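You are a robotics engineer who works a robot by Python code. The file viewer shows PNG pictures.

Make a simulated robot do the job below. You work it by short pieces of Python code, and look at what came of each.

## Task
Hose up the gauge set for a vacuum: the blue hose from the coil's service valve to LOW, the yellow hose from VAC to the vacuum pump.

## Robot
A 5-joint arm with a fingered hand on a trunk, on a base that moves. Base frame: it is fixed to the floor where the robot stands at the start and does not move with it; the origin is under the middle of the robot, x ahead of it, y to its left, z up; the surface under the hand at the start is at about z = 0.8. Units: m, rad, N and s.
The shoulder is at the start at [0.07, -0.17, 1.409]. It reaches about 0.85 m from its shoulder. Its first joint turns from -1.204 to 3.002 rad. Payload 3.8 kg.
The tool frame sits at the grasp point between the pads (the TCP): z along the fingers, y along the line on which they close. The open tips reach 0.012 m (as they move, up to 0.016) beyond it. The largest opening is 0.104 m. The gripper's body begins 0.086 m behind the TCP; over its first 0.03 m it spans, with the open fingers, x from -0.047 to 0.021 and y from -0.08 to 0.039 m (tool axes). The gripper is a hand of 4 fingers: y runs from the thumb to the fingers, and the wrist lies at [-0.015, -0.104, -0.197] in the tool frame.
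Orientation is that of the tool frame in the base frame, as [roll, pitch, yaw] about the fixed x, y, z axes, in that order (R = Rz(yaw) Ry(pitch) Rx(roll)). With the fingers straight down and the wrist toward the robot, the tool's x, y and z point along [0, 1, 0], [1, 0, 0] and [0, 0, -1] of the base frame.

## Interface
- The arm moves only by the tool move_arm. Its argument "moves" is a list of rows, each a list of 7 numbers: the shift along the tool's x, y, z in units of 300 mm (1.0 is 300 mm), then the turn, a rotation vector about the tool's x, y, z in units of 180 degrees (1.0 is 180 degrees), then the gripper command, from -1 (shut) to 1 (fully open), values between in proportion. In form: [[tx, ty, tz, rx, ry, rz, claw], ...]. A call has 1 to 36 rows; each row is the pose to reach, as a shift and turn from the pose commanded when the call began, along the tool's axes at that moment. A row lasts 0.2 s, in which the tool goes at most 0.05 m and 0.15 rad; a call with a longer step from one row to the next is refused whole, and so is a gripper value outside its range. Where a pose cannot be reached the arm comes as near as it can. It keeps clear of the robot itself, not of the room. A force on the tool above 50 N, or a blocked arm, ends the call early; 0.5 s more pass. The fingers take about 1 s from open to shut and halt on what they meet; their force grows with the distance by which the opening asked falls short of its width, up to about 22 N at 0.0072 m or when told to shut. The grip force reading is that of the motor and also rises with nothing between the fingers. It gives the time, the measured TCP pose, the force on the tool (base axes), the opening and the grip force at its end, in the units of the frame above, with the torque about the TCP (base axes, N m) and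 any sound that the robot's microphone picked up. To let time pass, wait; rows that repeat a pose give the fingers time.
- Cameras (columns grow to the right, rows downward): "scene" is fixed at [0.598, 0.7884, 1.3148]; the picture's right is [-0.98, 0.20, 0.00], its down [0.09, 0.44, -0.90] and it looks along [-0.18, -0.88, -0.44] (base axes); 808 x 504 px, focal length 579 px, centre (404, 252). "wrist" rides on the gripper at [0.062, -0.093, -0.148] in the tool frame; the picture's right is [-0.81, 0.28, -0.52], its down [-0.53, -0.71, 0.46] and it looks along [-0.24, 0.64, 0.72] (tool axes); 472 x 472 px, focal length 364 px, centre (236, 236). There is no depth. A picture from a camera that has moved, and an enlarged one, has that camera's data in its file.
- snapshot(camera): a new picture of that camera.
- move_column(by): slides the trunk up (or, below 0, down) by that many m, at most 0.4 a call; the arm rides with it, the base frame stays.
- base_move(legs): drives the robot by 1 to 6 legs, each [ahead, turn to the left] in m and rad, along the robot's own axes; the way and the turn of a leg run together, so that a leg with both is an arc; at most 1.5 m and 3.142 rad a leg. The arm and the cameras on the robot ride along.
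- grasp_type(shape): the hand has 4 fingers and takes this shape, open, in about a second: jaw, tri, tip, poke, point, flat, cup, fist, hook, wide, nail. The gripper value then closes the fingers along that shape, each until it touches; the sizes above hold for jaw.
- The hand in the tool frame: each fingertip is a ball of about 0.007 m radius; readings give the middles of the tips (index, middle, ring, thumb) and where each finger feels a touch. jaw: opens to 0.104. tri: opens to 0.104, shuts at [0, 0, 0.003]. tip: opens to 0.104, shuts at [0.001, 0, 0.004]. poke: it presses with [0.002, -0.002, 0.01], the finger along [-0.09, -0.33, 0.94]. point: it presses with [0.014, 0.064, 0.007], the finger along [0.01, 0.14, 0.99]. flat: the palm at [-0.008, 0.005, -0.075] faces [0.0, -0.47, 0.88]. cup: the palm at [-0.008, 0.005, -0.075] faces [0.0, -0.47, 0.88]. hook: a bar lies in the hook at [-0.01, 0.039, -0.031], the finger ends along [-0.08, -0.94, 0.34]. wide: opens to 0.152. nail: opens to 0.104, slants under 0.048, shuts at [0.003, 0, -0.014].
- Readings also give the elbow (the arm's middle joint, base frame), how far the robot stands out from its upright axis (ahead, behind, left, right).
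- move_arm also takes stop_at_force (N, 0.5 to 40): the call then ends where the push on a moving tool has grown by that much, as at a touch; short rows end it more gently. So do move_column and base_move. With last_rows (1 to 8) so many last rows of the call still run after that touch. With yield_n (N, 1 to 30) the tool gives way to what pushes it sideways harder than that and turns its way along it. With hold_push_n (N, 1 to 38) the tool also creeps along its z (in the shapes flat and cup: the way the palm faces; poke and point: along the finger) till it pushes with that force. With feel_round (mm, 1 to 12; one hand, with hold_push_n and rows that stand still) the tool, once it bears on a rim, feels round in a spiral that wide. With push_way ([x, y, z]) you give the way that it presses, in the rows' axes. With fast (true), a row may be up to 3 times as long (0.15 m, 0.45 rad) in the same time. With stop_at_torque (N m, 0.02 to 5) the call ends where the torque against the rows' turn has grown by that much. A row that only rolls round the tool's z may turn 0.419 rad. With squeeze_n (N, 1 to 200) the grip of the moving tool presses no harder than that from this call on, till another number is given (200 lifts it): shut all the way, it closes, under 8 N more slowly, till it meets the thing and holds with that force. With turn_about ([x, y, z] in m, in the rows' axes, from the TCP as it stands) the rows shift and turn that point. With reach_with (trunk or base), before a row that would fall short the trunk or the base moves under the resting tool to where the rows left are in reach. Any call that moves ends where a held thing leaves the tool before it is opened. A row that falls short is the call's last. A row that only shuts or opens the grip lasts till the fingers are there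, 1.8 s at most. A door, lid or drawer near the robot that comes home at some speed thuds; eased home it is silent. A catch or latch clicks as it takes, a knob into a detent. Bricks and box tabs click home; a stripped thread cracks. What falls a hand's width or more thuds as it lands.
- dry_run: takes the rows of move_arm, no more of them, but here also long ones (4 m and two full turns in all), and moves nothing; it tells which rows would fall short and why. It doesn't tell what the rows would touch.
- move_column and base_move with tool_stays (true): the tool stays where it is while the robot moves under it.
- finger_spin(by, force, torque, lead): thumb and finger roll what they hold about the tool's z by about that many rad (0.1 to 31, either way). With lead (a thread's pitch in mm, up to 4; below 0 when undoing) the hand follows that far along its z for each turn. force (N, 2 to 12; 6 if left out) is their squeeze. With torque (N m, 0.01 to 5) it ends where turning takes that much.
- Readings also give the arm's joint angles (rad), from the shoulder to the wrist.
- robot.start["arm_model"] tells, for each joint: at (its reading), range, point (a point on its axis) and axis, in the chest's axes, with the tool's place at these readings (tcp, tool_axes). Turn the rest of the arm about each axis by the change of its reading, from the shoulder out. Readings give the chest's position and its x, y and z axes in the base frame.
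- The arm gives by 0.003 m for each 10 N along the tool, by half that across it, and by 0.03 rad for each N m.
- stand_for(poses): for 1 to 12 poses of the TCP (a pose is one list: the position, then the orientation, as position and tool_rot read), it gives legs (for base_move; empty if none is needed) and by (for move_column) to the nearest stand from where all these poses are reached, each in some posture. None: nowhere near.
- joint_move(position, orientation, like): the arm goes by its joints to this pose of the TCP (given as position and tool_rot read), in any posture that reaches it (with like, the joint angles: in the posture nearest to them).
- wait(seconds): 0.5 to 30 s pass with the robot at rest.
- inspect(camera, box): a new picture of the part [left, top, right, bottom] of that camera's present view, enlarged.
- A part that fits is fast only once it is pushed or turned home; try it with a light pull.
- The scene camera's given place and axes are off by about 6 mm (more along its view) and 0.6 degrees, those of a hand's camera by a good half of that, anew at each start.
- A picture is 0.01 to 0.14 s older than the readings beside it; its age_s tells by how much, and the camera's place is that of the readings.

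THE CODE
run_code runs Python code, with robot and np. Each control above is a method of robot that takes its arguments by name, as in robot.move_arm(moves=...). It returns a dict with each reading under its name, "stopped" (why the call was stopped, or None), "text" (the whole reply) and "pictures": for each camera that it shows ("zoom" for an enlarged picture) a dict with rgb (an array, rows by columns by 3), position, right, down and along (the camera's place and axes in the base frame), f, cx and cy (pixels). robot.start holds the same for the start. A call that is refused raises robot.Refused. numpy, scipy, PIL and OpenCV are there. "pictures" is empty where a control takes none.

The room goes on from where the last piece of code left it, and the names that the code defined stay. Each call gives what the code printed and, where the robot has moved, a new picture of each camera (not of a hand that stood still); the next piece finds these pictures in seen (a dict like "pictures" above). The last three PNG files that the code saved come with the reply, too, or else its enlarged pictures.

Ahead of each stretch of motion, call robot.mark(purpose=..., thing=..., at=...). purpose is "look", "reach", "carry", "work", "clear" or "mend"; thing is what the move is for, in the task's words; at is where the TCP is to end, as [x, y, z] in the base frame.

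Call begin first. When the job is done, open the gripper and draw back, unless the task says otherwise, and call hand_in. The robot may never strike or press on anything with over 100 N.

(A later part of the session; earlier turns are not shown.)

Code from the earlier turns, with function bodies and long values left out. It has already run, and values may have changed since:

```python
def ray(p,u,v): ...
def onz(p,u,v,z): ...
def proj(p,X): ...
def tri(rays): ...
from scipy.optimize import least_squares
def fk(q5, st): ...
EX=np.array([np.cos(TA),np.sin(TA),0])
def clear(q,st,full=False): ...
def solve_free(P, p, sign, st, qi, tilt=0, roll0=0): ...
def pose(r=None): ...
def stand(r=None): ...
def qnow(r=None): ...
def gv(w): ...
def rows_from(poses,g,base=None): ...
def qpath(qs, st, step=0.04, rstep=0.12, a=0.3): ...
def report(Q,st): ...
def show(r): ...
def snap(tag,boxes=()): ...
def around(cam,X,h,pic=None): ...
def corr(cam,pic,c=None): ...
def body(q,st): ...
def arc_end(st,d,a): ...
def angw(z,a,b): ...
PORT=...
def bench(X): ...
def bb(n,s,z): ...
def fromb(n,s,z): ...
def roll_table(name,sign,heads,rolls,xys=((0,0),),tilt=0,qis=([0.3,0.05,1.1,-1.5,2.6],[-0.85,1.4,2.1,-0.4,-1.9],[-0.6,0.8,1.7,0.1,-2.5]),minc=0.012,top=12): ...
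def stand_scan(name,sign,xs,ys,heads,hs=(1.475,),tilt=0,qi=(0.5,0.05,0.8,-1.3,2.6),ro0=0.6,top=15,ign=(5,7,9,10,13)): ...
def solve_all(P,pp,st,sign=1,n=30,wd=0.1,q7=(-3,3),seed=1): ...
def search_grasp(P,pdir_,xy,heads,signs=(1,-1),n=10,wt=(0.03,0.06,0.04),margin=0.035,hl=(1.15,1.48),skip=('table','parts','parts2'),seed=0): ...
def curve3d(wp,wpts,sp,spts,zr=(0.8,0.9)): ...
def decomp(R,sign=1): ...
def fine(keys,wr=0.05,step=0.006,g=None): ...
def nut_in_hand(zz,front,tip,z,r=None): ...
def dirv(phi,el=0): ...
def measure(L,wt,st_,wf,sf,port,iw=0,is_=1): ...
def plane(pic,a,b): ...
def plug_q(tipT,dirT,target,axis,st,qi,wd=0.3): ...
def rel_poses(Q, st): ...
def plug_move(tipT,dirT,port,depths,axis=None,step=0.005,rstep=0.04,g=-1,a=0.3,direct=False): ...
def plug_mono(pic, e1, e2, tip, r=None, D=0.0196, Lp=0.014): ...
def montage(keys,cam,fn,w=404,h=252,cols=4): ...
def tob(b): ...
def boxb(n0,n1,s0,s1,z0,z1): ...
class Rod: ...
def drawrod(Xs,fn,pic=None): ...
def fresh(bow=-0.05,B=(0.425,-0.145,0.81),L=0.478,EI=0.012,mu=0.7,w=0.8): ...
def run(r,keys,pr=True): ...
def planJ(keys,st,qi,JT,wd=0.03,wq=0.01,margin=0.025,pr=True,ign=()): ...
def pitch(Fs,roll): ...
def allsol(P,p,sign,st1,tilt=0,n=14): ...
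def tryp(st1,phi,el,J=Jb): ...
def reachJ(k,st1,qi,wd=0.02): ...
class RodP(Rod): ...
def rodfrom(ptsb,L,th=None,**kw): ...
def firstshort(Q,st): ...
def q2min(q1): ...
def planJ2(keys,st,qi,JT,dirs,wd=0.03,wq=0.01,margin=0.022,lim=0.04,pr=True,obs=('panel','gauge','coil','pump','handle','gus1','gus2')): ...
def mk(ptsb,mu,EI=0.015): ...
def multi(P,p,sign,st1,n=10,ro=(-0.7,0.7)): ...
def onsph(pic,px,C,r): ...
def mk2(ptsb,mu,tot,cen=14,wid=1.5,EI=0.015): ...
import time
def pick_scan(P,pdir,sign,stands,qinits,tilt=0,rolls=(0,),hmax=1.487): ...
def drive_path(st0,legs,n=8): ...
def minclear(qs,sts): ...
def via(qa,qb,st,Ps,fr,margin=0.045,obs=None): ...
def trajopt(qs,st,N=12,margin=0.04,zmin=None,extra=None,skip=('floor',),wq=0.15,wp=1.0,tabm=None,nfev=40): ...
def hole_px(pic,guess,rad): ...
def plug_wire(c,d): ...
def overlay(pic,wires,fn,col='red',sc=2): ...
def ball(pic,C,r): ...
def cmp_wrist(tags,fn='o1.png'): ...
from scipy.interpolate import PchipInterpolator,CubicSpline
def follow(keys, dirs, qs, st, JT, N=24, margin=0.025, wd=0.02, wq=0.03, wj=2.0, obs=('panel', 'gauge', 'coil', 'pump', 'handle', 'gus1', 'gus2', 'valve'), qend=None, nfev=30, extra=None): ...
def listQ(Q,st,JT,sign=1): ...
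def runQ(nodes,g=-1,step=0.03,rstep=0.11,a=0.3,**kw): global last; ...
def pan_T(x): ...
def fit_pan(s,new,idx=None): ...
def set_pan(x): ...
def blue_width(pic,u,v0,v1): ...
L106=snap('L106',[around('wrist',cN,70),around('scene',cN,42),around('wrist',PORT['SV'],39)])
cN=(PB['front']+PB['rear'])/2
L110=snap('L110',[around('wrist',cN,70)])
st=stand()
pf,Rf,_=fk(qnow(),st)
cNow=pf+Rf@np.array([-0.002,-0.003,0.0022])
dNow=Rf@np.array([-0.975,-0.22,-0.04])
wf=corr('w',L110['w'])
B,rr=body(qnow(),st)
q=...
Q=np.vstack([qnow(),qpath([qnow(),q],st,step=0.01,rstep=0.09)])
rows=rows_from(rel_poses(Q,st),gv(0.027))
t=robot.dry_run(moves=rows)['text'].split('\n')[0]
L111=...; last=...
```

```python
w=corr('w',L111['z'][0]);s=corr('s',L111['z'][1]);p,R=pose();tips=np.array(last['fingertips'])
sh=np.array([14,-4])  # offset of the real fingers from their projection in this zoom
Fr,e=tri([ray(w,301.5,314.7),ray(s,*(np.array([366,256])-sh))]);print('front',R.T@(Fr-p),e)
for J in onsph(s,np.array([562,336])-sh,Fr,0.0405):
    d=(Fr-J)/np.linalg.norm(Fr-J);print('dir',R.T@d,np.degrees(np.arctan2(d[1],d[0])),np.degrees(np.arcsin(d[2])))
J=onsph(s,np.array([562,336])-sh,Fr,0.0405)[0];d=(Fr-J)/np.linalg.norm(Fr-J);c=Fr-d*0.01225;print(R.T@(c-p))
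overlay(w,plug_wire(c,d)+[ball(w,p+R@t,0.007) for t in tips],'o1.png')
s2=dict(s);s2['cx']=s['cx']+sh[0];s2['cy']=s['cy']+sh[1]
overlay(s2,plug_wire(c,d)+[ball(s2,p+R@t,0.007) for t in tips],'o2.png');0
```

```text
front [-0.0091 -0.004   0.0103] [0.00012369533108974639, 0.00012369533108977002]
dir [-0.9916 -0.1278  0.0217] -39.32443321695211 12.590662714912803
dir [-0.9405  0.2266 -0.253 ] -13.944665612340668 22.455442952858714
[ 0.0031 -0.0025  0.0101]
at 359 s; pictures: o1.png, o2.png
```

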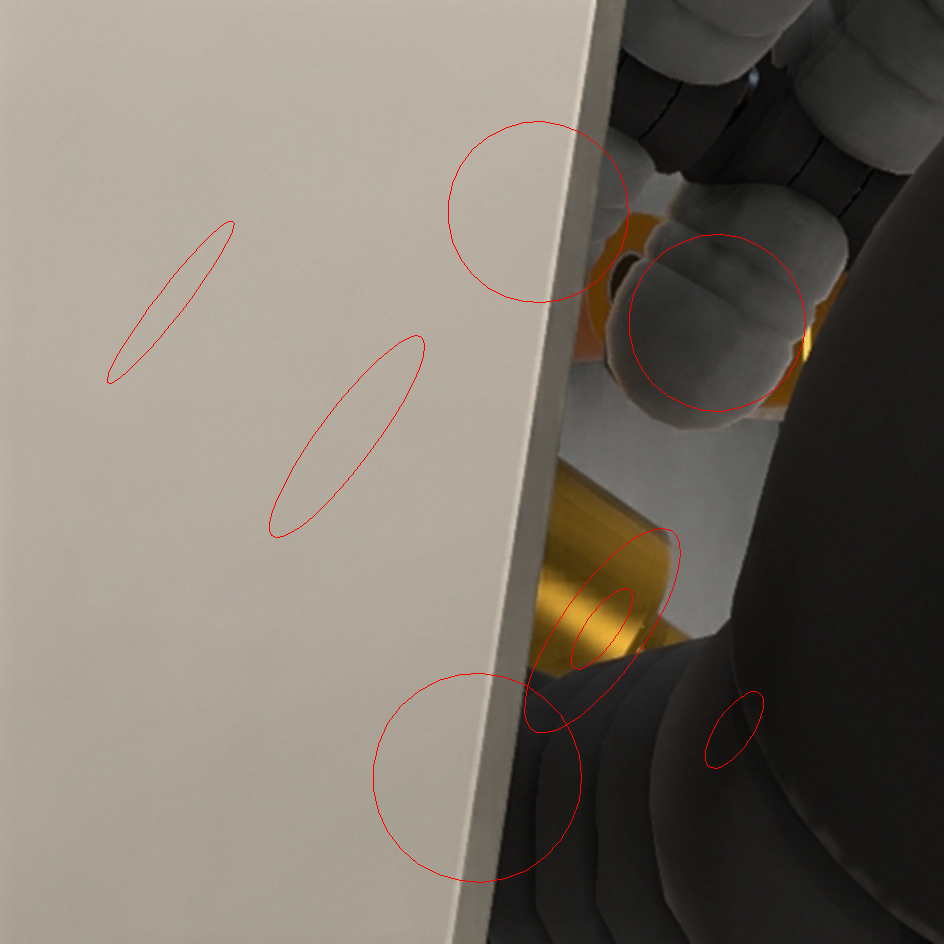

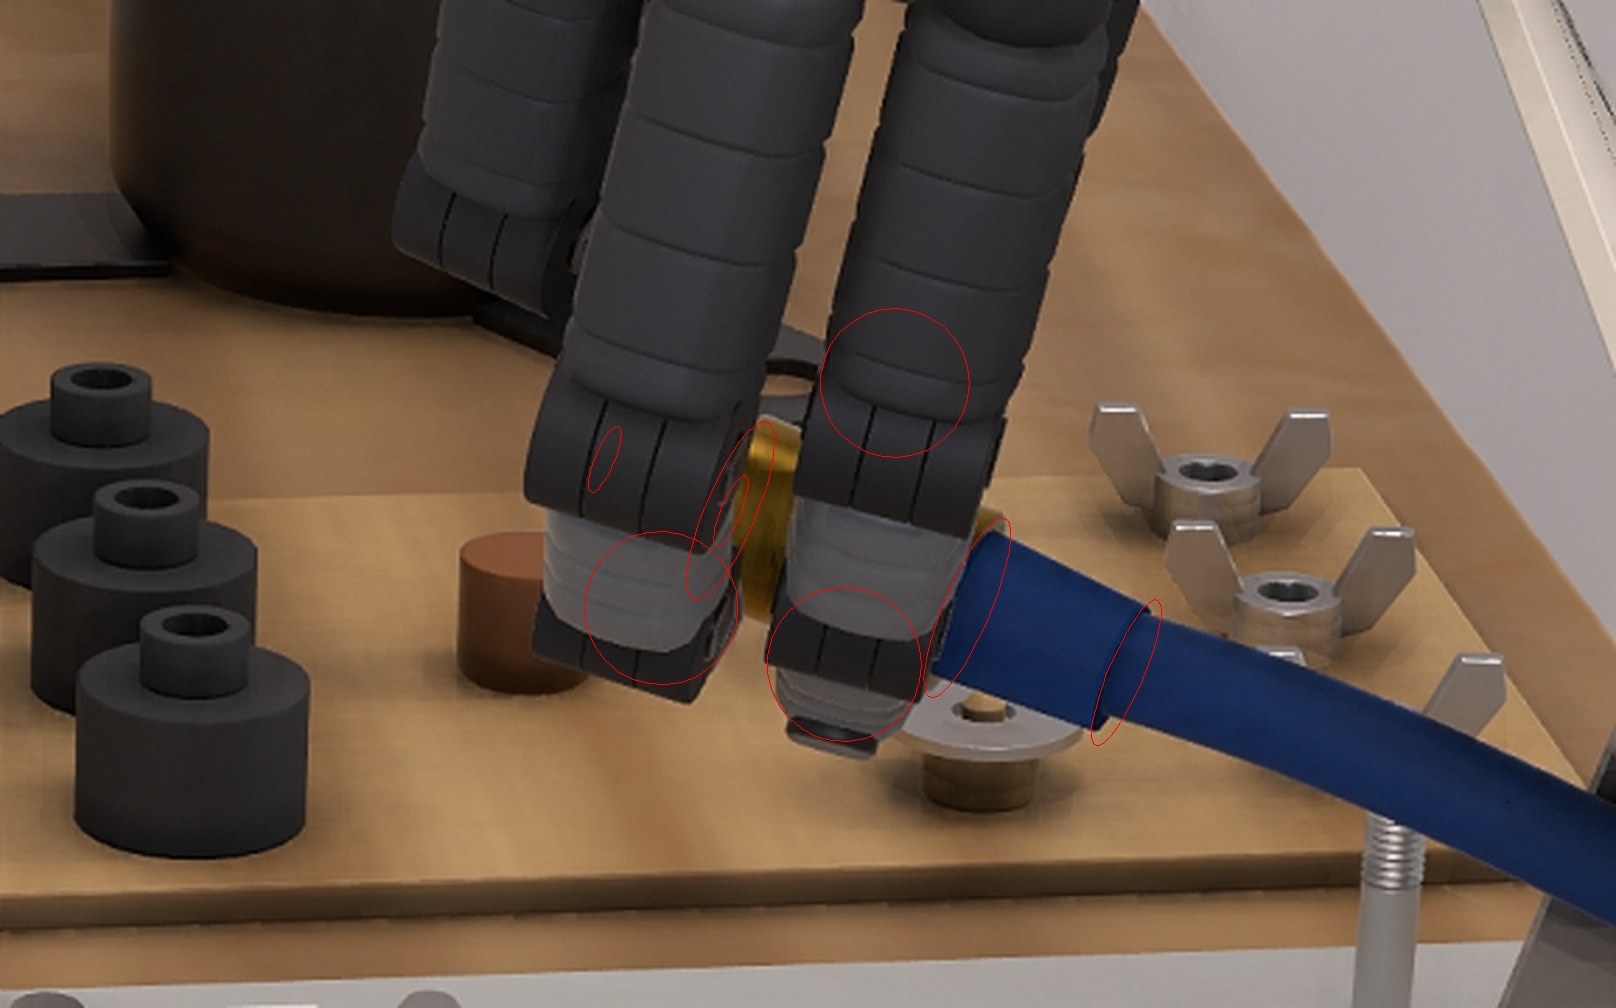

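```python
st=stand();pf,Rf,_=fk(qnow(),st)
cNow=pf+Rf@np.array([0.003,-0.0025,0.010]);dNow=Rf@np.array([-0.99,-0.135,-0.02])
for ph,el in [(-38,12),(-36,12),(-36,11)]:
    q=qnow()
    for it in range(3): q,ro,e=solve_free(cNow-fk(q,st)[1]@np.array([0.0,-0.002,0.002]),dirv(ph,el),-1,st,q,0,0.3)
    R2=fk(q,st)[1];print(ph,el,q.round(2),round(np.degrees(ro)),(R2.T@dNow).round(2),clear(q,st,True))
robot.mark(purpose='reach',thing='blue hose, free end',at=[float(v) for v in cNow])
ok=runQ([q],g=gv(0.027),step=0.008,rstep=0.06)
L112=snap('L112',[around('wrist',cNow,70),around('scene',cN,30)])
```

```text
-38 12 [-0.43  0.07  2.23 -1.23 -0.27] 6 [-1.   -0.03 -0.05] {'panel': (0.005, 11)}
-36 12 [-0.39  0.07  2.22 -1.32 -0.3 ] 9 [-1.   -0.06 -0.04] {'panel': (0.008, 11)}
-36 11 [-0.35  0.06  2.21 -1.4  -0.3 ] 12 [-1.   -0.07 -0.06] {'panel': (0.011, 11)}
2 rows; end [ 0.3373 -0.0238  0.9935] [-0.35  0.06  2.21 -1.4  -0.3 ] {'panel': (0.011, 11)}
every row is in reach
{'t': 360.2, 'stopped': None, 'position': [0.3372, -0.023, 0.9927], 'tool_rot': [-2.934, 0.193, 2.51], 'force': [0.6, 0.5, 0.3], 'moment': [0.01, 0.0, -0.04], 'gripper_width': 0.0269, 'gripper_force': 0.0, 'joint angles': [-0.358, 0.065, 0.0, 2.215, 0.0, -1.384, -0.298], 'chest position': [-0.0378, -0.0698, 1.4831], 'robot x, y, heading': [-0.0393, -0.0682, 0.645]}
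fingertips: [[0.0091, 0.0209, 0.0035], [-0.0085, 0.0212, 0.0039], [-0.025, -0.0072, -0.0552], [0.0, -0.0222, 0.0039]]
joints allow a turn about the tool's z of: [0.0, 0.0]
at 360 s; pictures: scene, wrist, z1.png, z2.png
```

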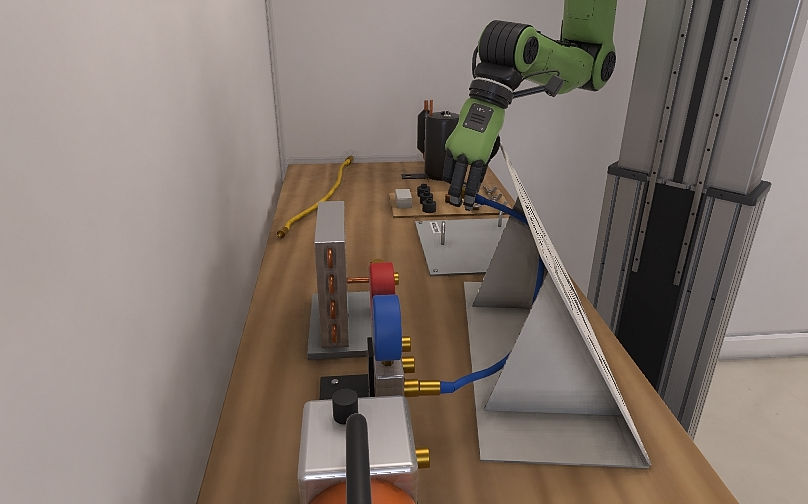

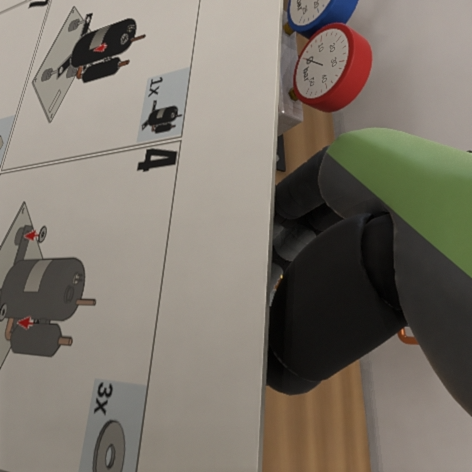

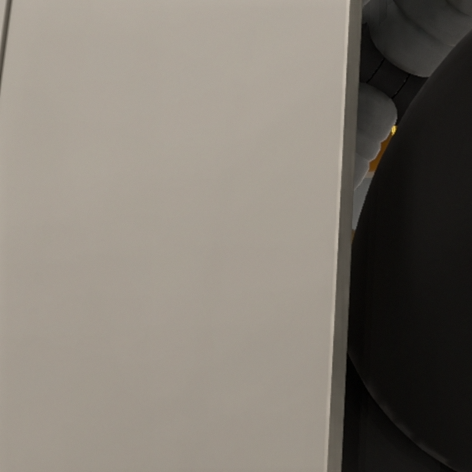

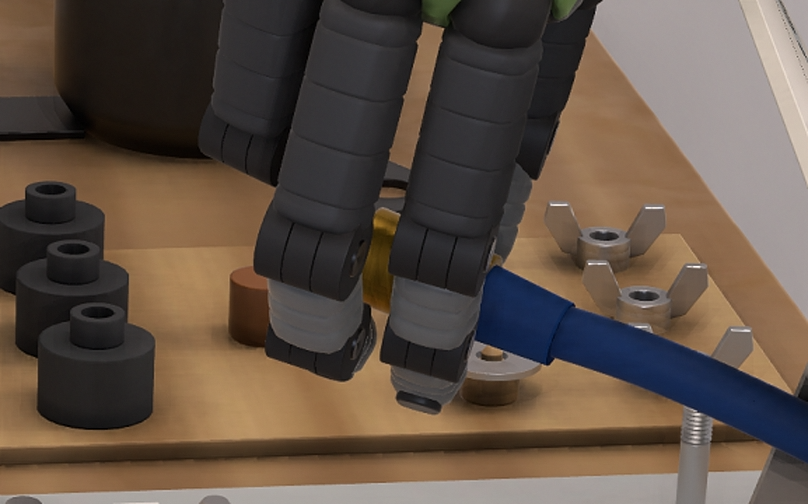

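```python
s=corr('s',L112['z'][1]);p,R=pose();tips=np.array(last['fingertips']);print(R.T@(c-p),R.T@d)
s2=dict(s);s2['cx']=s['cx']+sh[0];s2['cy']=s['cy']+sh[1]
overlay(s2,plug_wire(c,d)+[ball(s2,p+R@t,0.007) for t in tips],'o2.png');0
```

```text
[-0.0001 -0.0022  0.0021] [-0.9982 -0.0578 -0.0154]
at 360 s; pictures: o2.png
```

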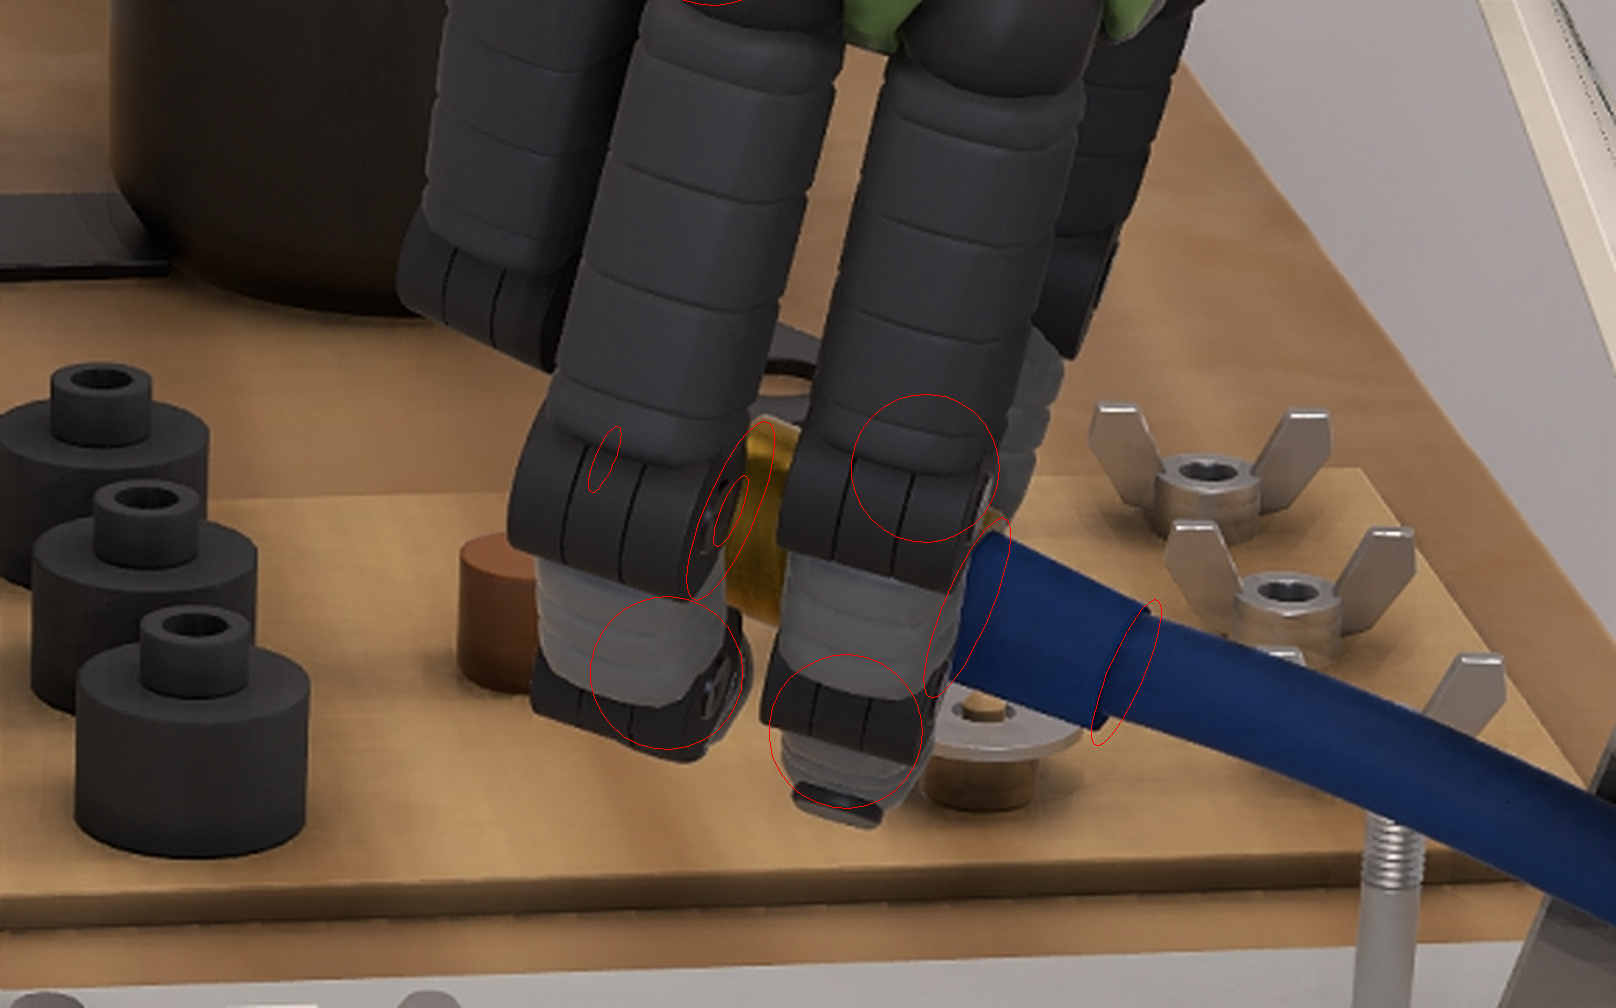

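```python
last=robot.move_arm(moves=[[0,0,0,0,0,0,-1]]*2,squeeze_n=200);show(last)
L113=snap('L113',[around('scene',cN,30)])
```

```text
{'t': 361.9, 'stopped': None, 'position': [0.3376, -0.023, 0.9928], 'tool_rot': [-2.934, 0.193, 2.511], 'force': [0.2, 0.2, -0.1], 'moment': [0.01, 0.0, 0.02], 'gripper_width': 0.0115, 'gripper_force': 21.7, 'joint angles': [-0.358, 0.065, 0.0, 2.215, 0.0, -1.382, -0.297], 'chest position': [-0.0376, -0.0697, 1.4831], 'robot x, y, heading': [-0.0393, -0.0682, 0.645]}
mean force: [-0.05, 0.05, 0.07]
fingertips: [[0.0088, 0.0139, 0.0039], [-0.0099, 0.0133, 0.0032], [-0.0248, -0.0065, -0.0631], [0.0, -0.0121, 0.0019]]
touch: [[0.0091, 0.0086, 0.0029], [-0.01, 0.0094, 0.0008], -, [0.0003, -0.0087, 0.0005]]
joints allow a turn about the tool's z of: [0.0, 0.0]
at 362 s; pictures: scene, wrist, z1.png
```

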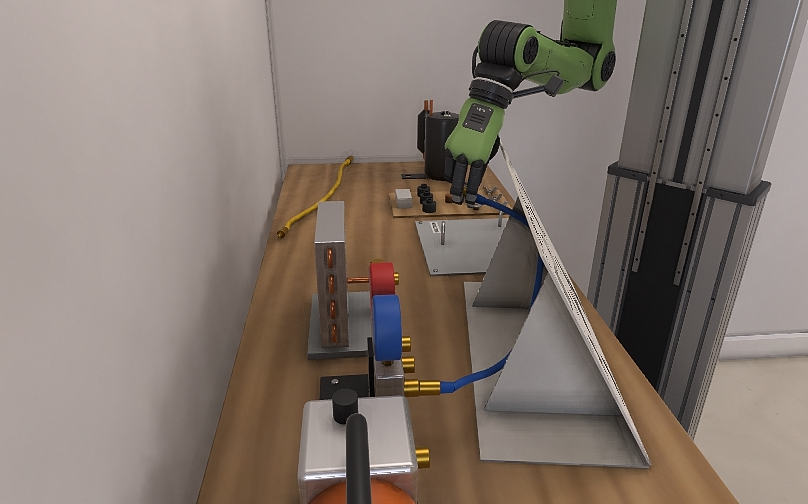

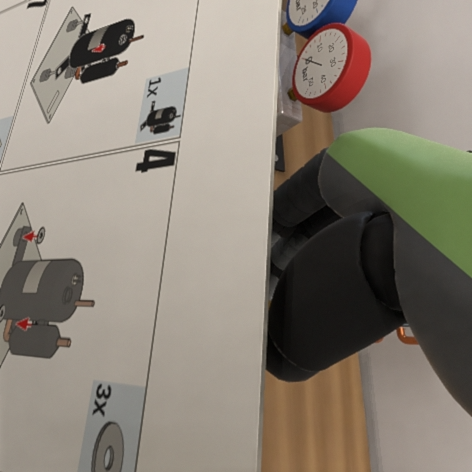

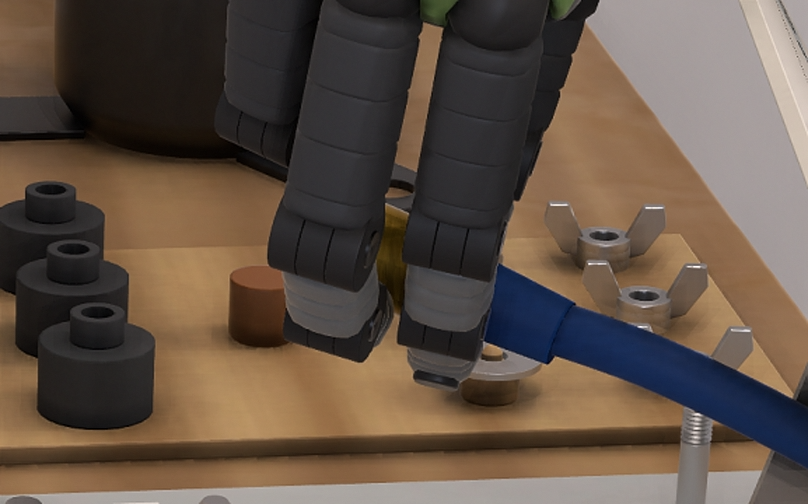

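```python
st=stand();p,R=pose();JB=np.array([0.028,0.0,0.0015]);Jn=bench(p+R@JB);print(Jn)
hp3=[(0.403,0.311,0.8705),(0.381,0.291,0.862),(0.363,0.269,0.85),(0.343,0.247,0.838),(0.323,0.224,0.831),(0.305,0.201,0.827),(0.285,0.171,0.838),(0.273,0.152,0.85),(0.252,0.12,0.885),(0.243,0.09,0.92),(0.247,0.065,0.947),(0.272,0.043,0.97),tuple(Jn)]
print(np.linalg.norm(np.diff(np.array(hp3),axis=0),axis=1).sum())
def mk3(pts,mu,ky,EI=0.015,L=None):
    P=np.array([fromb(*p) for p in pts]);d=np.r_[0,np.cumsum(np.linalg.norm(np.diff(P,axis=0),axis=1))]
    X=CubicSpline(d,P)(np.linspace(0,d[-1],21));L=L or np.linalg.norm(np.diff(X,axis=0),axis=1).sum()
    r=RodP(X,L,EI=EI,mu=mu).setp(np.zeros(19),ky);k=np.linalg.norm(r.D@X,axis=1)/r.l**2;k=np.convolve(k,[.25,.5,.25],'same')
    r.c=np.maximum(k-ky,0)*r.l**2;r.ky=max(ky,6)
    for i in range(6): r.step()
    return r
t0=time.time()
keysD=[(0.335,0.022,0.972),(0.358,0.025,0.94),(0.374,0.035,0.90),(0.381,0.047,0.873),(0.403,0.047,0.8705)]
for mu,ky in ((0.7,4),(0.4,8)):
    r=mk3(hp3,mu,ky);print('start F',bench(r.FB).round(2));Xs,out=run(r,keysD)
drawrod(Xs,'rod.png',corr('s',L106['s']));print(time.time()-t0)
```

```text
[0.3146 0.0247 0.986 ]
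0.4430983862205323
start F [-0.06  0.04  0.34]
(0.335, 0.022, 0.972) F [-0.26  0.    0.15] max|Fz| 0.35 min n 0.25
(0.358, 0.025, 0.94) F [-0.21 -0.2   0.12] max|Fz| 0.3 min n 0.263
(0.374, 0.035, 0.9) F [ 0.01 -0.45  0.19] max|Fz| 0.21 min n 0.264
(0.381, 0.047, 0.873) F [ 0.25 -0.86  0.14] max|Fz| 0.23 min n 0.262
(0.403, 0.047, 0.8705) F [-0.02 -0.62 -0.04] max|Fz| 0.07 min n 0.271
start F [-0.1  -0.12  0.42]
(0.335, 0.022, 0.972) F [-0.11 -0.36  0.19] max|Fz| 0.45 min n 0.27
(0.358, 0.025, 0.94) F [-0.11 -0.72  0.2 ] max|Fz| 0.36 min n 0.274
(0.374, 0.035, 0.9) F [ 0.13 -1.07  0.24] max|Fz| 0.43 min n 0.264
(0.381, 0.047, 0.873) F [ 0.24 -1.06  0.15] max|Fz| 0.23 min n 0.254
(0.403, 0.047, 0.8705) F [ 0.04 -0.83 -0.02] max|Fz| 0.04 min n 0.265
4.150033473968506
at 362 s; pictures: rod.png
```

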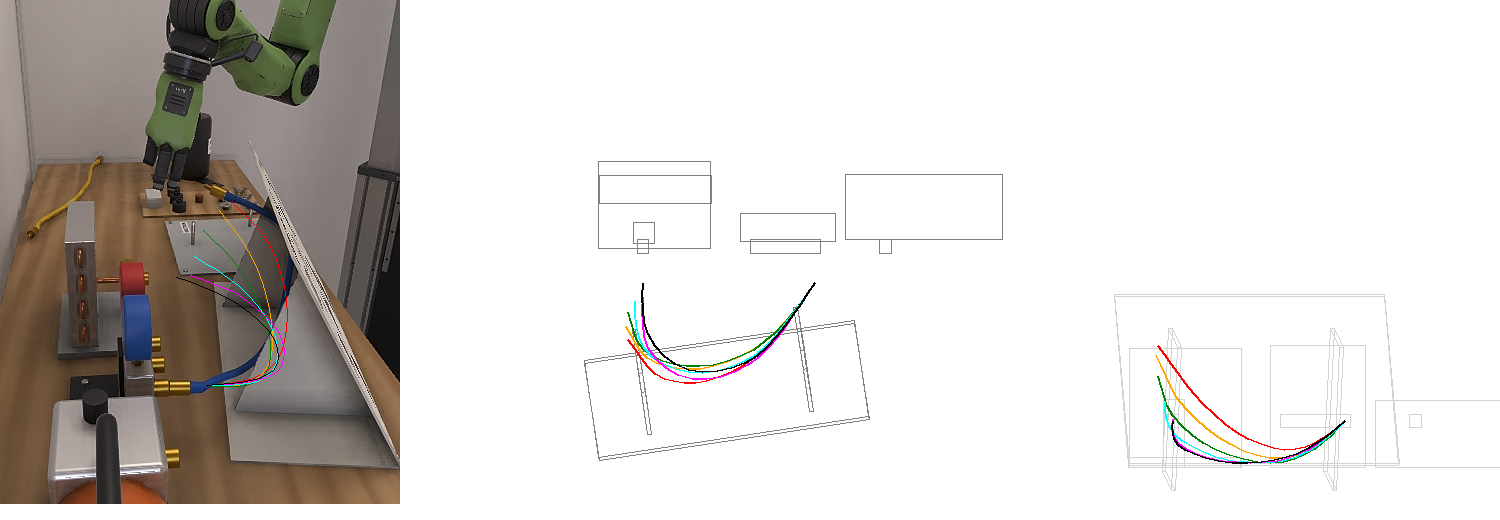

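```python
pf,Rf,_=fk(qnow(),st)
keysD=[(0.335,0.022,0.974),(0.358,0.025,0.942),(0.374,0.035,0.90),(0.381,0.047,0.872)]
dirsD=[-dirv(-30,8),-dirv(-18,4),-dirv(-9,1),-EX]
qsD=planJ2(keysD,st,qnow(),JB,dirsD,wd=0.1,margin=0.02)
TD=follow([tuple(bench(pf+Rf@JB))]+keysD,[Rf[:,0]]+dirsD,qsD,st,JB,N=10,margin=0.018,wd=0.06,qend=qsD[-1])
listQ(TD,st,JB,-1)
for dd in (0.045,0.036,0.026,0.0125):
    q,ro,e=solve_free(PORT['SV']-EX*dd,EX,-1,st,TD[-1],0,0.7);print(dd,q.round(2),round(np.degrees(ro)),clear(q,st,True))
```

```text
(0.335, 0.022, 0.974) [-0.13  0.08  2.02 -1.66 -0.39] J [0.335 0.022 0.974] {'phi': 149.9, 'tilt': -8.8, 'roll': 26.6} {'panel': (0.038, 5)}
(0.358, 0.025, 0.942) [ 0.04  0.07  1.71 -1.71 -0.61] J [0.358 0.025 0.942] {'phi': 161.9, 'tilt': -4.4, 'roll': 37.4} {'panel': (0.04, 3)}
(0.374, 0.035, 0.9) [ 0.14  0.05  1.42 -1.59 -0.77] J [0.374 0.035 0.9  ] {'phi': 170.9, 'tilt': -1.3, 'roll': 39.9} {'panel': (0.022, 3), 'valve': (0.028, 13)}
(0.381, 0.047, 0.872) [ 0.21  0.04  1.24 -1.47 -0.83] J [0.381 0.047 0.872] {'phi': 174.2, 'tilt': -0.2, 'roll': 39.7} {'panel': (0.022, 17), 'valve': (0.03, 13)}
0 [-0.36  0.06  2.22 -1.38 -0.3 ] [0.314 0.024 0.987] [-36.2, 11.1, 11.6] {'panel': (0.01, 11)}
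1 [-0.25  0.07  2.13 -1.52 -0.35] [0.326 0.023 0.98 ] [-32.6, 10.9, 18.5] {'panel': (0.025, 11)}
2 [-0.15  0.08  2.02 -1.62 -0.42] [0.338 0.022 0.972] [-28.7, 9.8, 25.3] {}
3 [-0.06  0.08  1.9  -1.69 -0.49] [0.347 0.023 0.961] [-24.5, 7.9, 31.2] {}
4 [ 0.01  0.07  1.77 -1.71 -0.57] [0.354 0.024 0.949] [-20.3, 5.7, 35.5] {}
5 [ 0.06  0.07  1.66 -1.7  -0.64] [0.361 0.026 0.936] [-16.6, 3.8, 38.2] {}
6 [ 0.1   0.06  1.56 -1.67 -0.69] [0.366 0.028 0.923] [-13.4, 2.4, 39.6] {'panel': (0.03, 3)}
7 [ 0.13  0.06  1.47 -1.63 -0.74] [0.371 0.032 0.91 ] [-10.8, 1.3, 40.3] {'panel': (0.025, 3), 'valve': (0.033, 13)}
8 [ 0.16  0.05  1.39 -1.58 -0.78] [0.375 0.036 0.897] [-8.7, 0.7, 40.4] {'panel': (0.022, 3), 'valve': (0.027, 13)}
9 [ 0.18  0.04  1.31 -1.53 -0.81] [0.378 0.041 0.885] [-7.1, 0.3, 40.2] {'panel': (0.022, 4), 'valve': (0.027, 13)}
10 [ 0.21  0.04  1.24 -1.47 -0.83] [0.381 0.047 0.872] [-5.8, 0.2, 39.7] {'panel': (0.022, 17), 'valve': (0.03, 13)}
0.045 [ 0.19  0.03  1.25 -1.47 -0.83] 40 {'panel': (0.018, 4), 'valve': (0.034, 13)}
0.036 [ 0.22  0.04  1.21 -1.46 -0.83] 40 {'panel': (0.022, 17), 'table': (0.06, 10), 'valve': (0.028, 13), 'coilbase': (0.056, 10)}
0.026 [ 0.25  0.05  1.16 -1.46 -0.84] 41 {'panel': (0.028, 17), 'coil': (0.057, 8), 'table': (0.059, 10), 'valve': (0.022, 13), 'coilbase': (0.051, 10)}
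0.0125 [ 0.29  0.06  1.09 -1.44 -0.84] 42 {'panel': (0.035, 16), 'coil': (0.044, 8), 'table': (0.058, 10), 'valve': (0.019, 13), 'coilbase': (0.046, 10)}
at 362 s; pictures: none, as the robot has not moved
```

```python
k1=[(0.33,0.024,0.98),(0.349,0.025,0.966)];d1=[-dirv(-27,11),-dirv(-15,13)]
qs1=planJ2(k1,st,qnow(),JB,d1,wd=0.3,margin=0.018)
robot.mark(purpose='carry',thing='blue hose, free end',at=[float(v) for v in PORT['SV']-EX*0.036])
ok=runQ(qs1[1:],step=0.015,rstep=0.1,hold=True)
L114=snap('L114',[('wrist',[175,255,285,365]),around('scene',pose()[0],25.2)]);cmp_wrist(['52','L98','L101','L114'])
```

```text
(0.33, 0.024, 0.98) [-0.2   0.06  2.1  -1.58 -0.45] J [0.33  0.024 0.98 ] {'phi': 153.0, 'tilt': -11.1, 'roll': 21.7} {'panel': (0.03, 11)}
(0.349, 0.025, 0.966) [-0.14  0.06  1.99 -1.56 -0.67] J [0.349 0.025 0.966] {'phi': 165.0, 'tilt': -13.0, 'roll': 25.1} {'panel': (0.036, 5)}
6 rows; end [ 0.376  -0.0167  0.9736] [-0.14  0.06  1.99 -1.56 -0.67] {'panel': (0.013, 11)}
every row is in reach
{'t': 363.8, 'stopped': None, 'position': [0.3763, -0.0138, 0.9709], 'tool_rot': [-2.688, 0.219, 2.88], 'force': [-1.1, 0.5, 0.1], 'moment': [0.04, 0.01, 0.0], 'gripper_width': 0.0114, 'gripper_force': 22.2, 'joint angles': [-0.129, 0.056, 0.0, 1.981, 0.0, -1.566, -0.667], 'chest position': [-0.0375, -0.0697, 1.4831], 'robot x, y, heading': [-0.0393, -0.0682, 0.645]}
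mean force: [-0.43, 0.18, -0.23]
fingertips: [[0.0088, 0.0139, 0.0039], [-0.009, 0.0117, 0.0025], [-0.0253, -0.004, -0.0661], [0.0005, -0.0131, 0.0019]]
touch: [[0.0086, 0.0095, 0.0027], [-0.0085, 0.008, 0.0013], -, [0.0007, -0.0087, 0.0009]]
joints allow a turn about the tool's z of: [0.0, 0.0]
at 364 s; pictures: scene, wrist, z1.png, z2.png, o1.png
```

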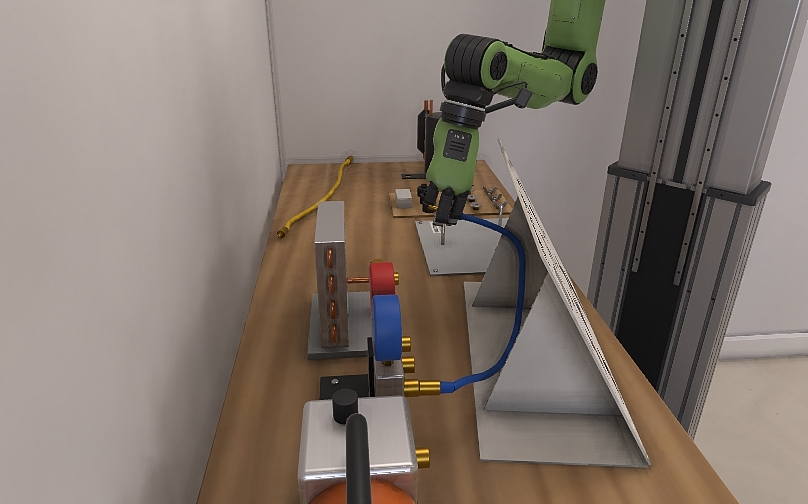

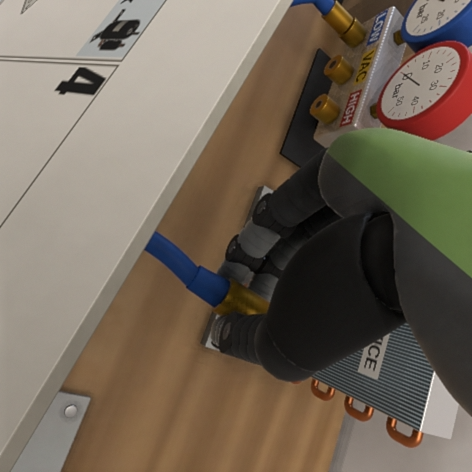

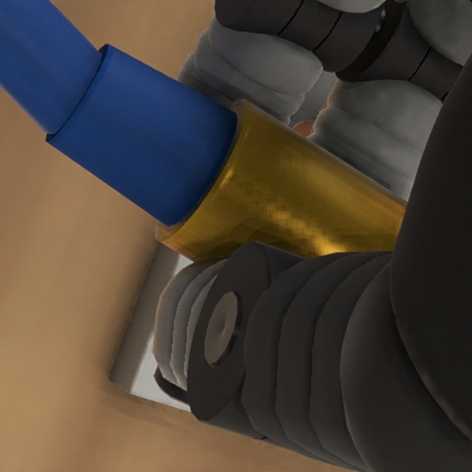

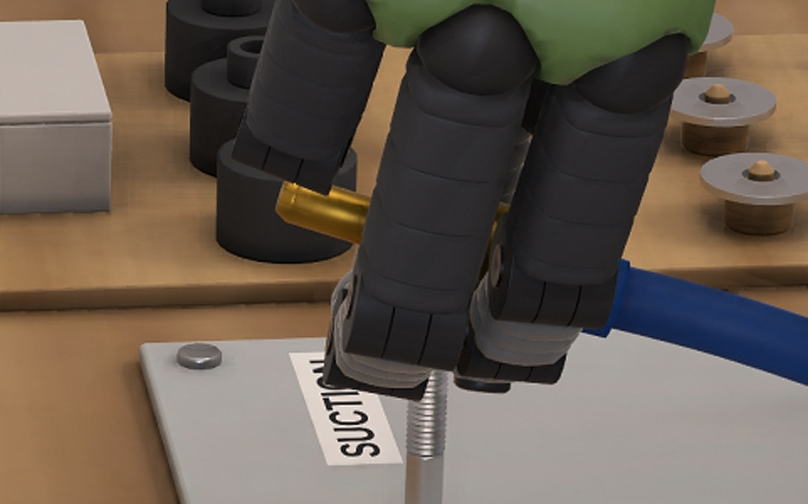

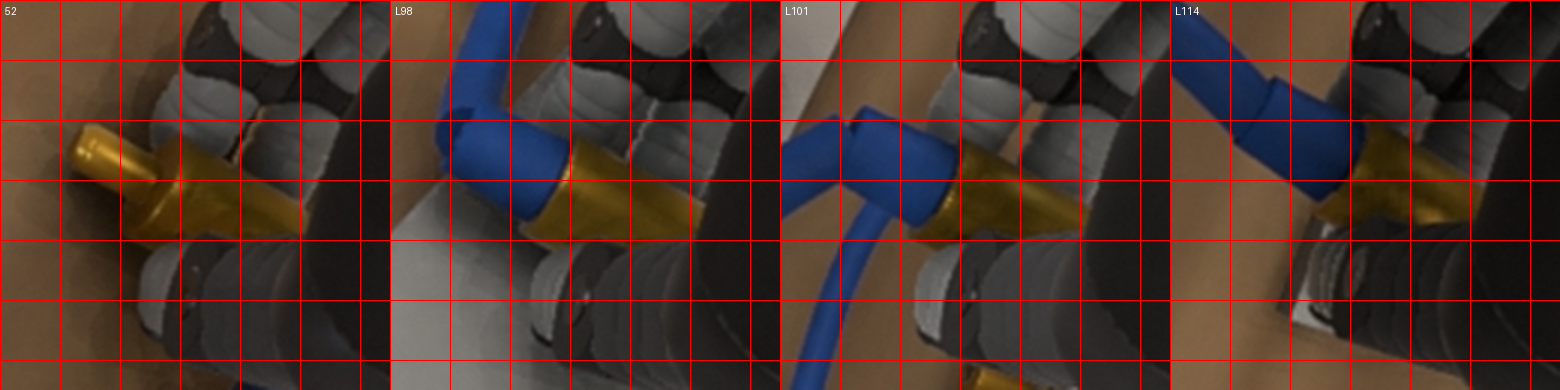

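```python
def plug_fit(L,wr,wj,sj,stip,iw=0,is_=1,prior_y=0.0003,pr=True):
    # unknown: nut rear centre and direction in the tool, and a 2-D shift of the scene picture
    w=corr('w',L['z'][iw]);s=corr('s',L['z'][is_]);p,R=pose(L['r']);ks=0.87/s['f'];kw=0.18/w['f']
    def f(x):
        d=np.array([-1,x[3],x[4]]);d/=np.linalg.norm(d);Re=x[:3];X=lambda a:p+R@(Re+a*d)
        r=[(proj(w,X(0))-wr)*kw/1.5e-4,(proj(w,X(-x[7]))-wj)*kw/1.5e-4,((proj(s,X(-x[7]))-sj)*ks+x[5:7])/2e-4,((proj(s,X(0.0385))-stip)*ks+x[5:7])/np.array([6e-4,2e-4]),(x[5:7]-[0.0022,-0.0005])/0.0012,[((Re+0.012*d)[1]-prior_y)/0.0007,(x[7]-0.016)/0.0007]]
        return np.concatenate(r)
    r=least_squares(f,[0.011,0,0,0,0,0,0,0.016],x_scale=[1e-3]*3+[0.02]*2+[1e-3]*3);x=r.x;d=np.array([-1,x[3],x[4]]);d/=np.linalg.norm(d)
    if pr: print('rear',x[:3].round(4),'dir',d.round(3),'shift',x[5:7].round(4),'sleeve',x[7].round(4),'res',r.fun.round(1))
    return x[:3],d
ReT,dirT=plug_fit(L114,np.array([201,167.5]),np.array([77.5,92]),np.array([618,298]),np.array([281,200]))
tipT=ReT+0.0385*dirT;print(tipT)
p,R=pose();overlay(corr('w',L114['z'][0]),plug_wire(p+R@(ReT+0.01225*dirT),R@dirT),'o1.png');0
```

```text
rear [ 0.0121  0.0006 -0.001 ] dir [-0.999 -0.04  -0.037] shift [ 0.0019 -0.0007] sleeve 0.0161 res [-0.2 -0.2  0.2  0.2  0.3  0.1 -0.9 -0.1 -0.2 -0.2 -0.2  0.2]
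[-0.0263 -0.0009 -0.0024]
at 364 s; pictures: o1.png
```

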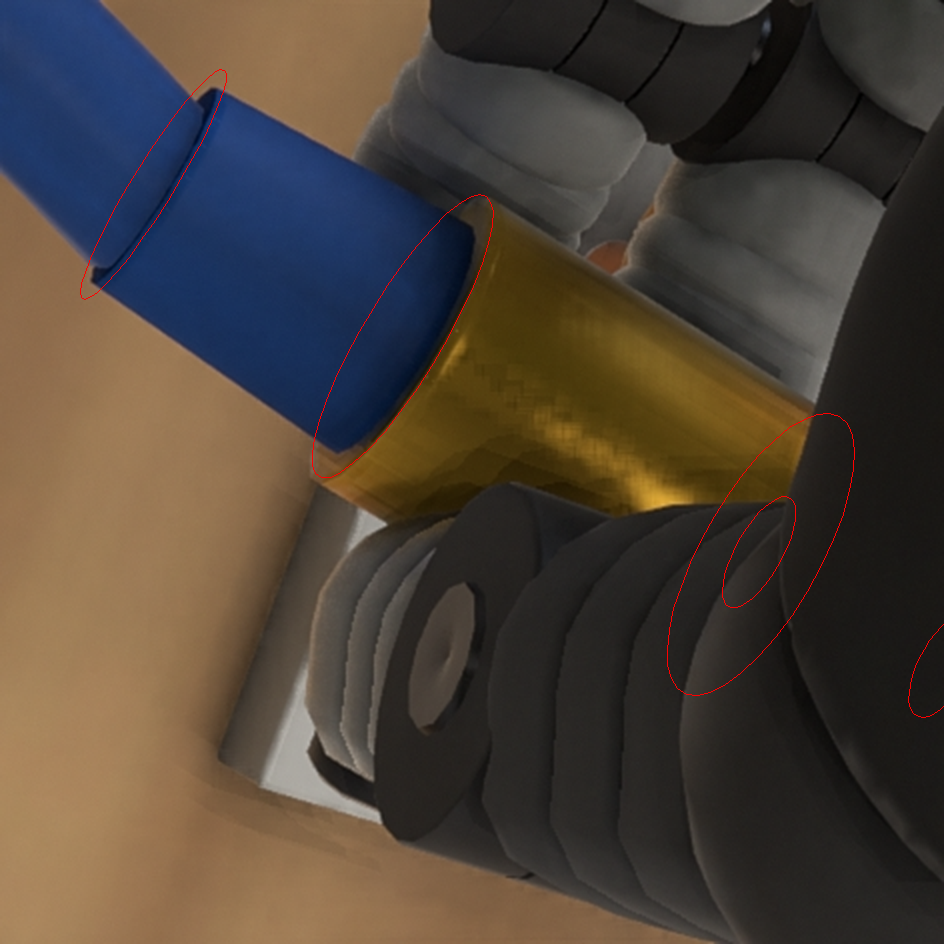

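```python
st=stand();pf,Rf,_=fk(qnow(),st);JB=ReT-0.016*dirT
qe,e=plug_q(tipT,dirT,PORT['SV']-EX*0.010,EX,st,TD[-1]);pe,Re_,_=fk(qe,st);print(qe,e,decomp(Re_,-1),clear(qe,st,True))
keysD=[(0.363,0.027,0.935),(0.376,0.036,0.90),tuple(bench(pe+Re_@JB))];dirsD=[-dirv(-12,7),-dirv(-8,2),Re_[:,0]]
qsD=planJ2(keysD,st,qnow(),JB,dirsD,wd=0.1,margin=0.02,pr=False)
TD2=follow([tuple(bench(pf+Rf@JB))]+keysD,[Rf[:,0]]+dirsD,qsD,st,JB,N=7,margin=0.018,wd=0.06,qend=qe);listQ(TD2,st,tipT,-1)
robot.mark(purpose='carry',thing='blue hose, free end',at=[float(v) for v in pe])
ok=runQ(TD2[1:],step=0.018,rstep=0.1,hold=True)
L115=snap('L115',[('wrist',[175,255,285,365]),around('scene',PORT['SV']-EX*0.025,25.2)]);cmp_wrist(['L114','L115'])
```

```text
[ 0.2692  0.0418  1.126  -1.5033 -0.8414] 9.380605654922119e-09 {'phi': np.float64(-5.6), 'tilt': np.float64(-3.1), 'roll': np.float64(42.8)} {'panel': (0.028, 17), 'table': (0.057, 10), 'valve': (0.027, 13), 'coilbase': (0.054, 10)}
0 [-0.13  0.06  1.98 -1.57 -0.67] [0.401 0.02  0.98 ] [-15.0, 12.6, 25.3] {}
1 [-0.07  0.06  1.88 -1.59 -0.69] [0.408 0.019 0.965] [-13.6, 10.4, 29.2] {}
2 [-0.02  0.06  1.77 -1.61 -0.71] [0.414 0.02  0.95 ] [-12.3, 8.1, 32.8] {'panel': (0.031, 3)}
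3 [ 0.03  0.06  1.66 -1.61 -0.73] [0.42  0.023 0.934] [-10.9, 5.9, 35.7] {'panel': (0.025, 3)}
4 [ 0.09  0.06  1.54 -1.6  -0.76] [0.426 0.028 0.919] [-9.4, 3.6, 38.0] {'panel': (0.021, 3)}
5 [ 0.15  0.05  1.41 -1.58 -0.79] [0.431 0.034 0.903] [-8.0, 1.3, 39.9] {'panel': (0.022, 3), 'valve': (0.026, 13)}
6 [ 0.21  0.05  1.27 -1.55 -0.82] [0.435 0.04  0.887] [-6.8, -0.9, 41.6] {'panel': (0.027, 17), 'valve': (0.025, 13)}
7 [ 0.27  0.04  1.13 -1.5  -0.84] [0.438 0.046 0.872] [-5.6, -3.1, 42.8] {'panel': (0.028, 17), 'valve': (0.027, 13)}
8 rows; end [0.414  0.0033 0.871 ] [ 0.27  0.04  1.13 -1.5  -0.84] {'panel': (0.021, 3), 'valve': (0.024, 13), 'table': (0.057, 10), 'coilbase': (0.054, 10)}
every row is in reach
{'t': 366.7, 'stopped': None, 'position': [0.4129, 0.0026, 0.8712], 'tool_rot': [-2.395, -0.05, 3.042], 'force': [0.6, -1.5, -0.7], 'moment': [0.05, 0.02, 0.0], 'gripper_width': 0.0111, 'gripper_force': 21.7, 'joint angles': [0.258, 0.044, 0.0, 1.145, 0.0, -1.506, -0.841], 'chest position': [-0.0374, -0.0698, 1.4831], 'robot x, y, heading': [-0.0393, -0.0682, 0.645]}
mean force: [0.26, -0.27, 0.09]
fingertips: [[0.0091, 0.0126, 0.004], [-0.009, 0.0117, 0.0025], [-0.0254, -0.0046, -0.0664], [-0.0005, -0.0141, 0.0027]]
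touch: [[0.0088, 0.0078, 0.003], [-0.0088, 0.0075, 0.002], -, [0.0006, -0.0078, 0.001]]
joints allow a turn about the tool's z of: [0.0, 0.0]
at 367 s; pictures: scene, wrist, z1.png, z2.png, o1.png
```

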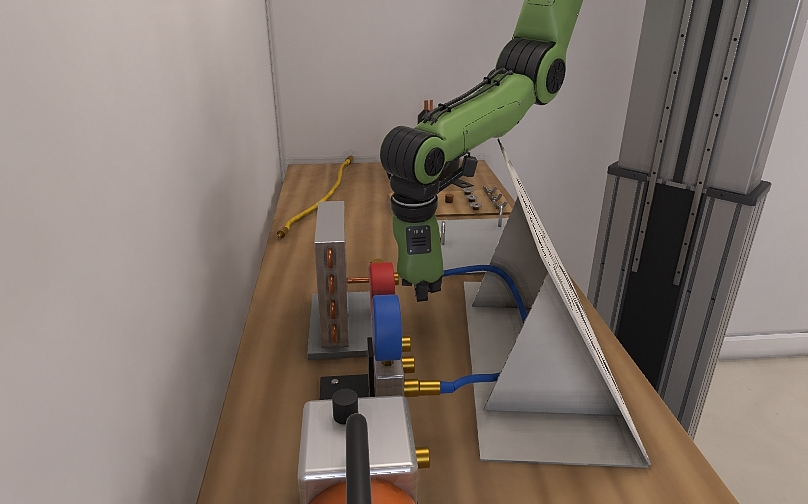

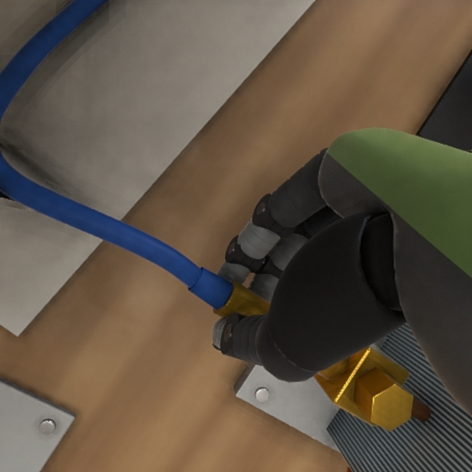

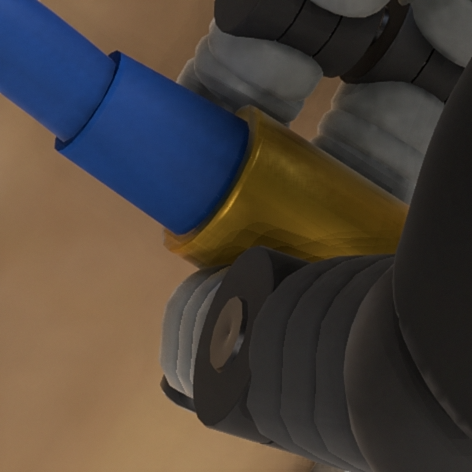

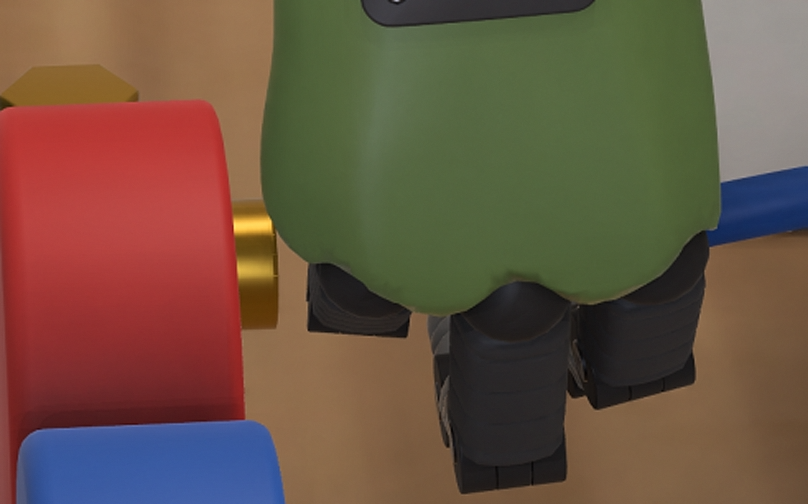

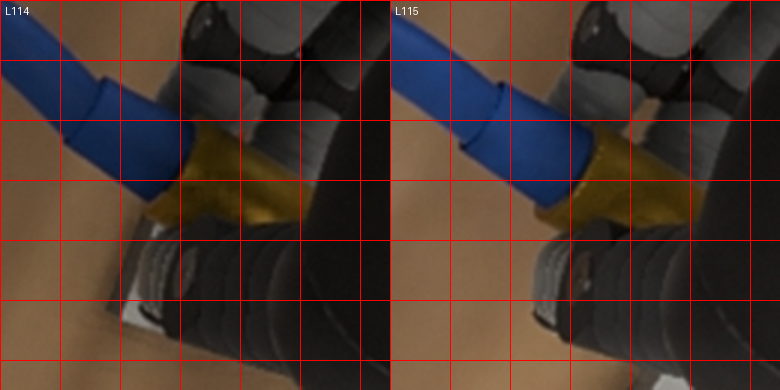

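```python
L116=snap('L116',[('wrist',[310,330,440,460]),('scene',[385,255,466,306]),('wrist',[222,355,302,435])])
```

```text
at 367 s; pictures: z1.png, z2.png, z3.png
```

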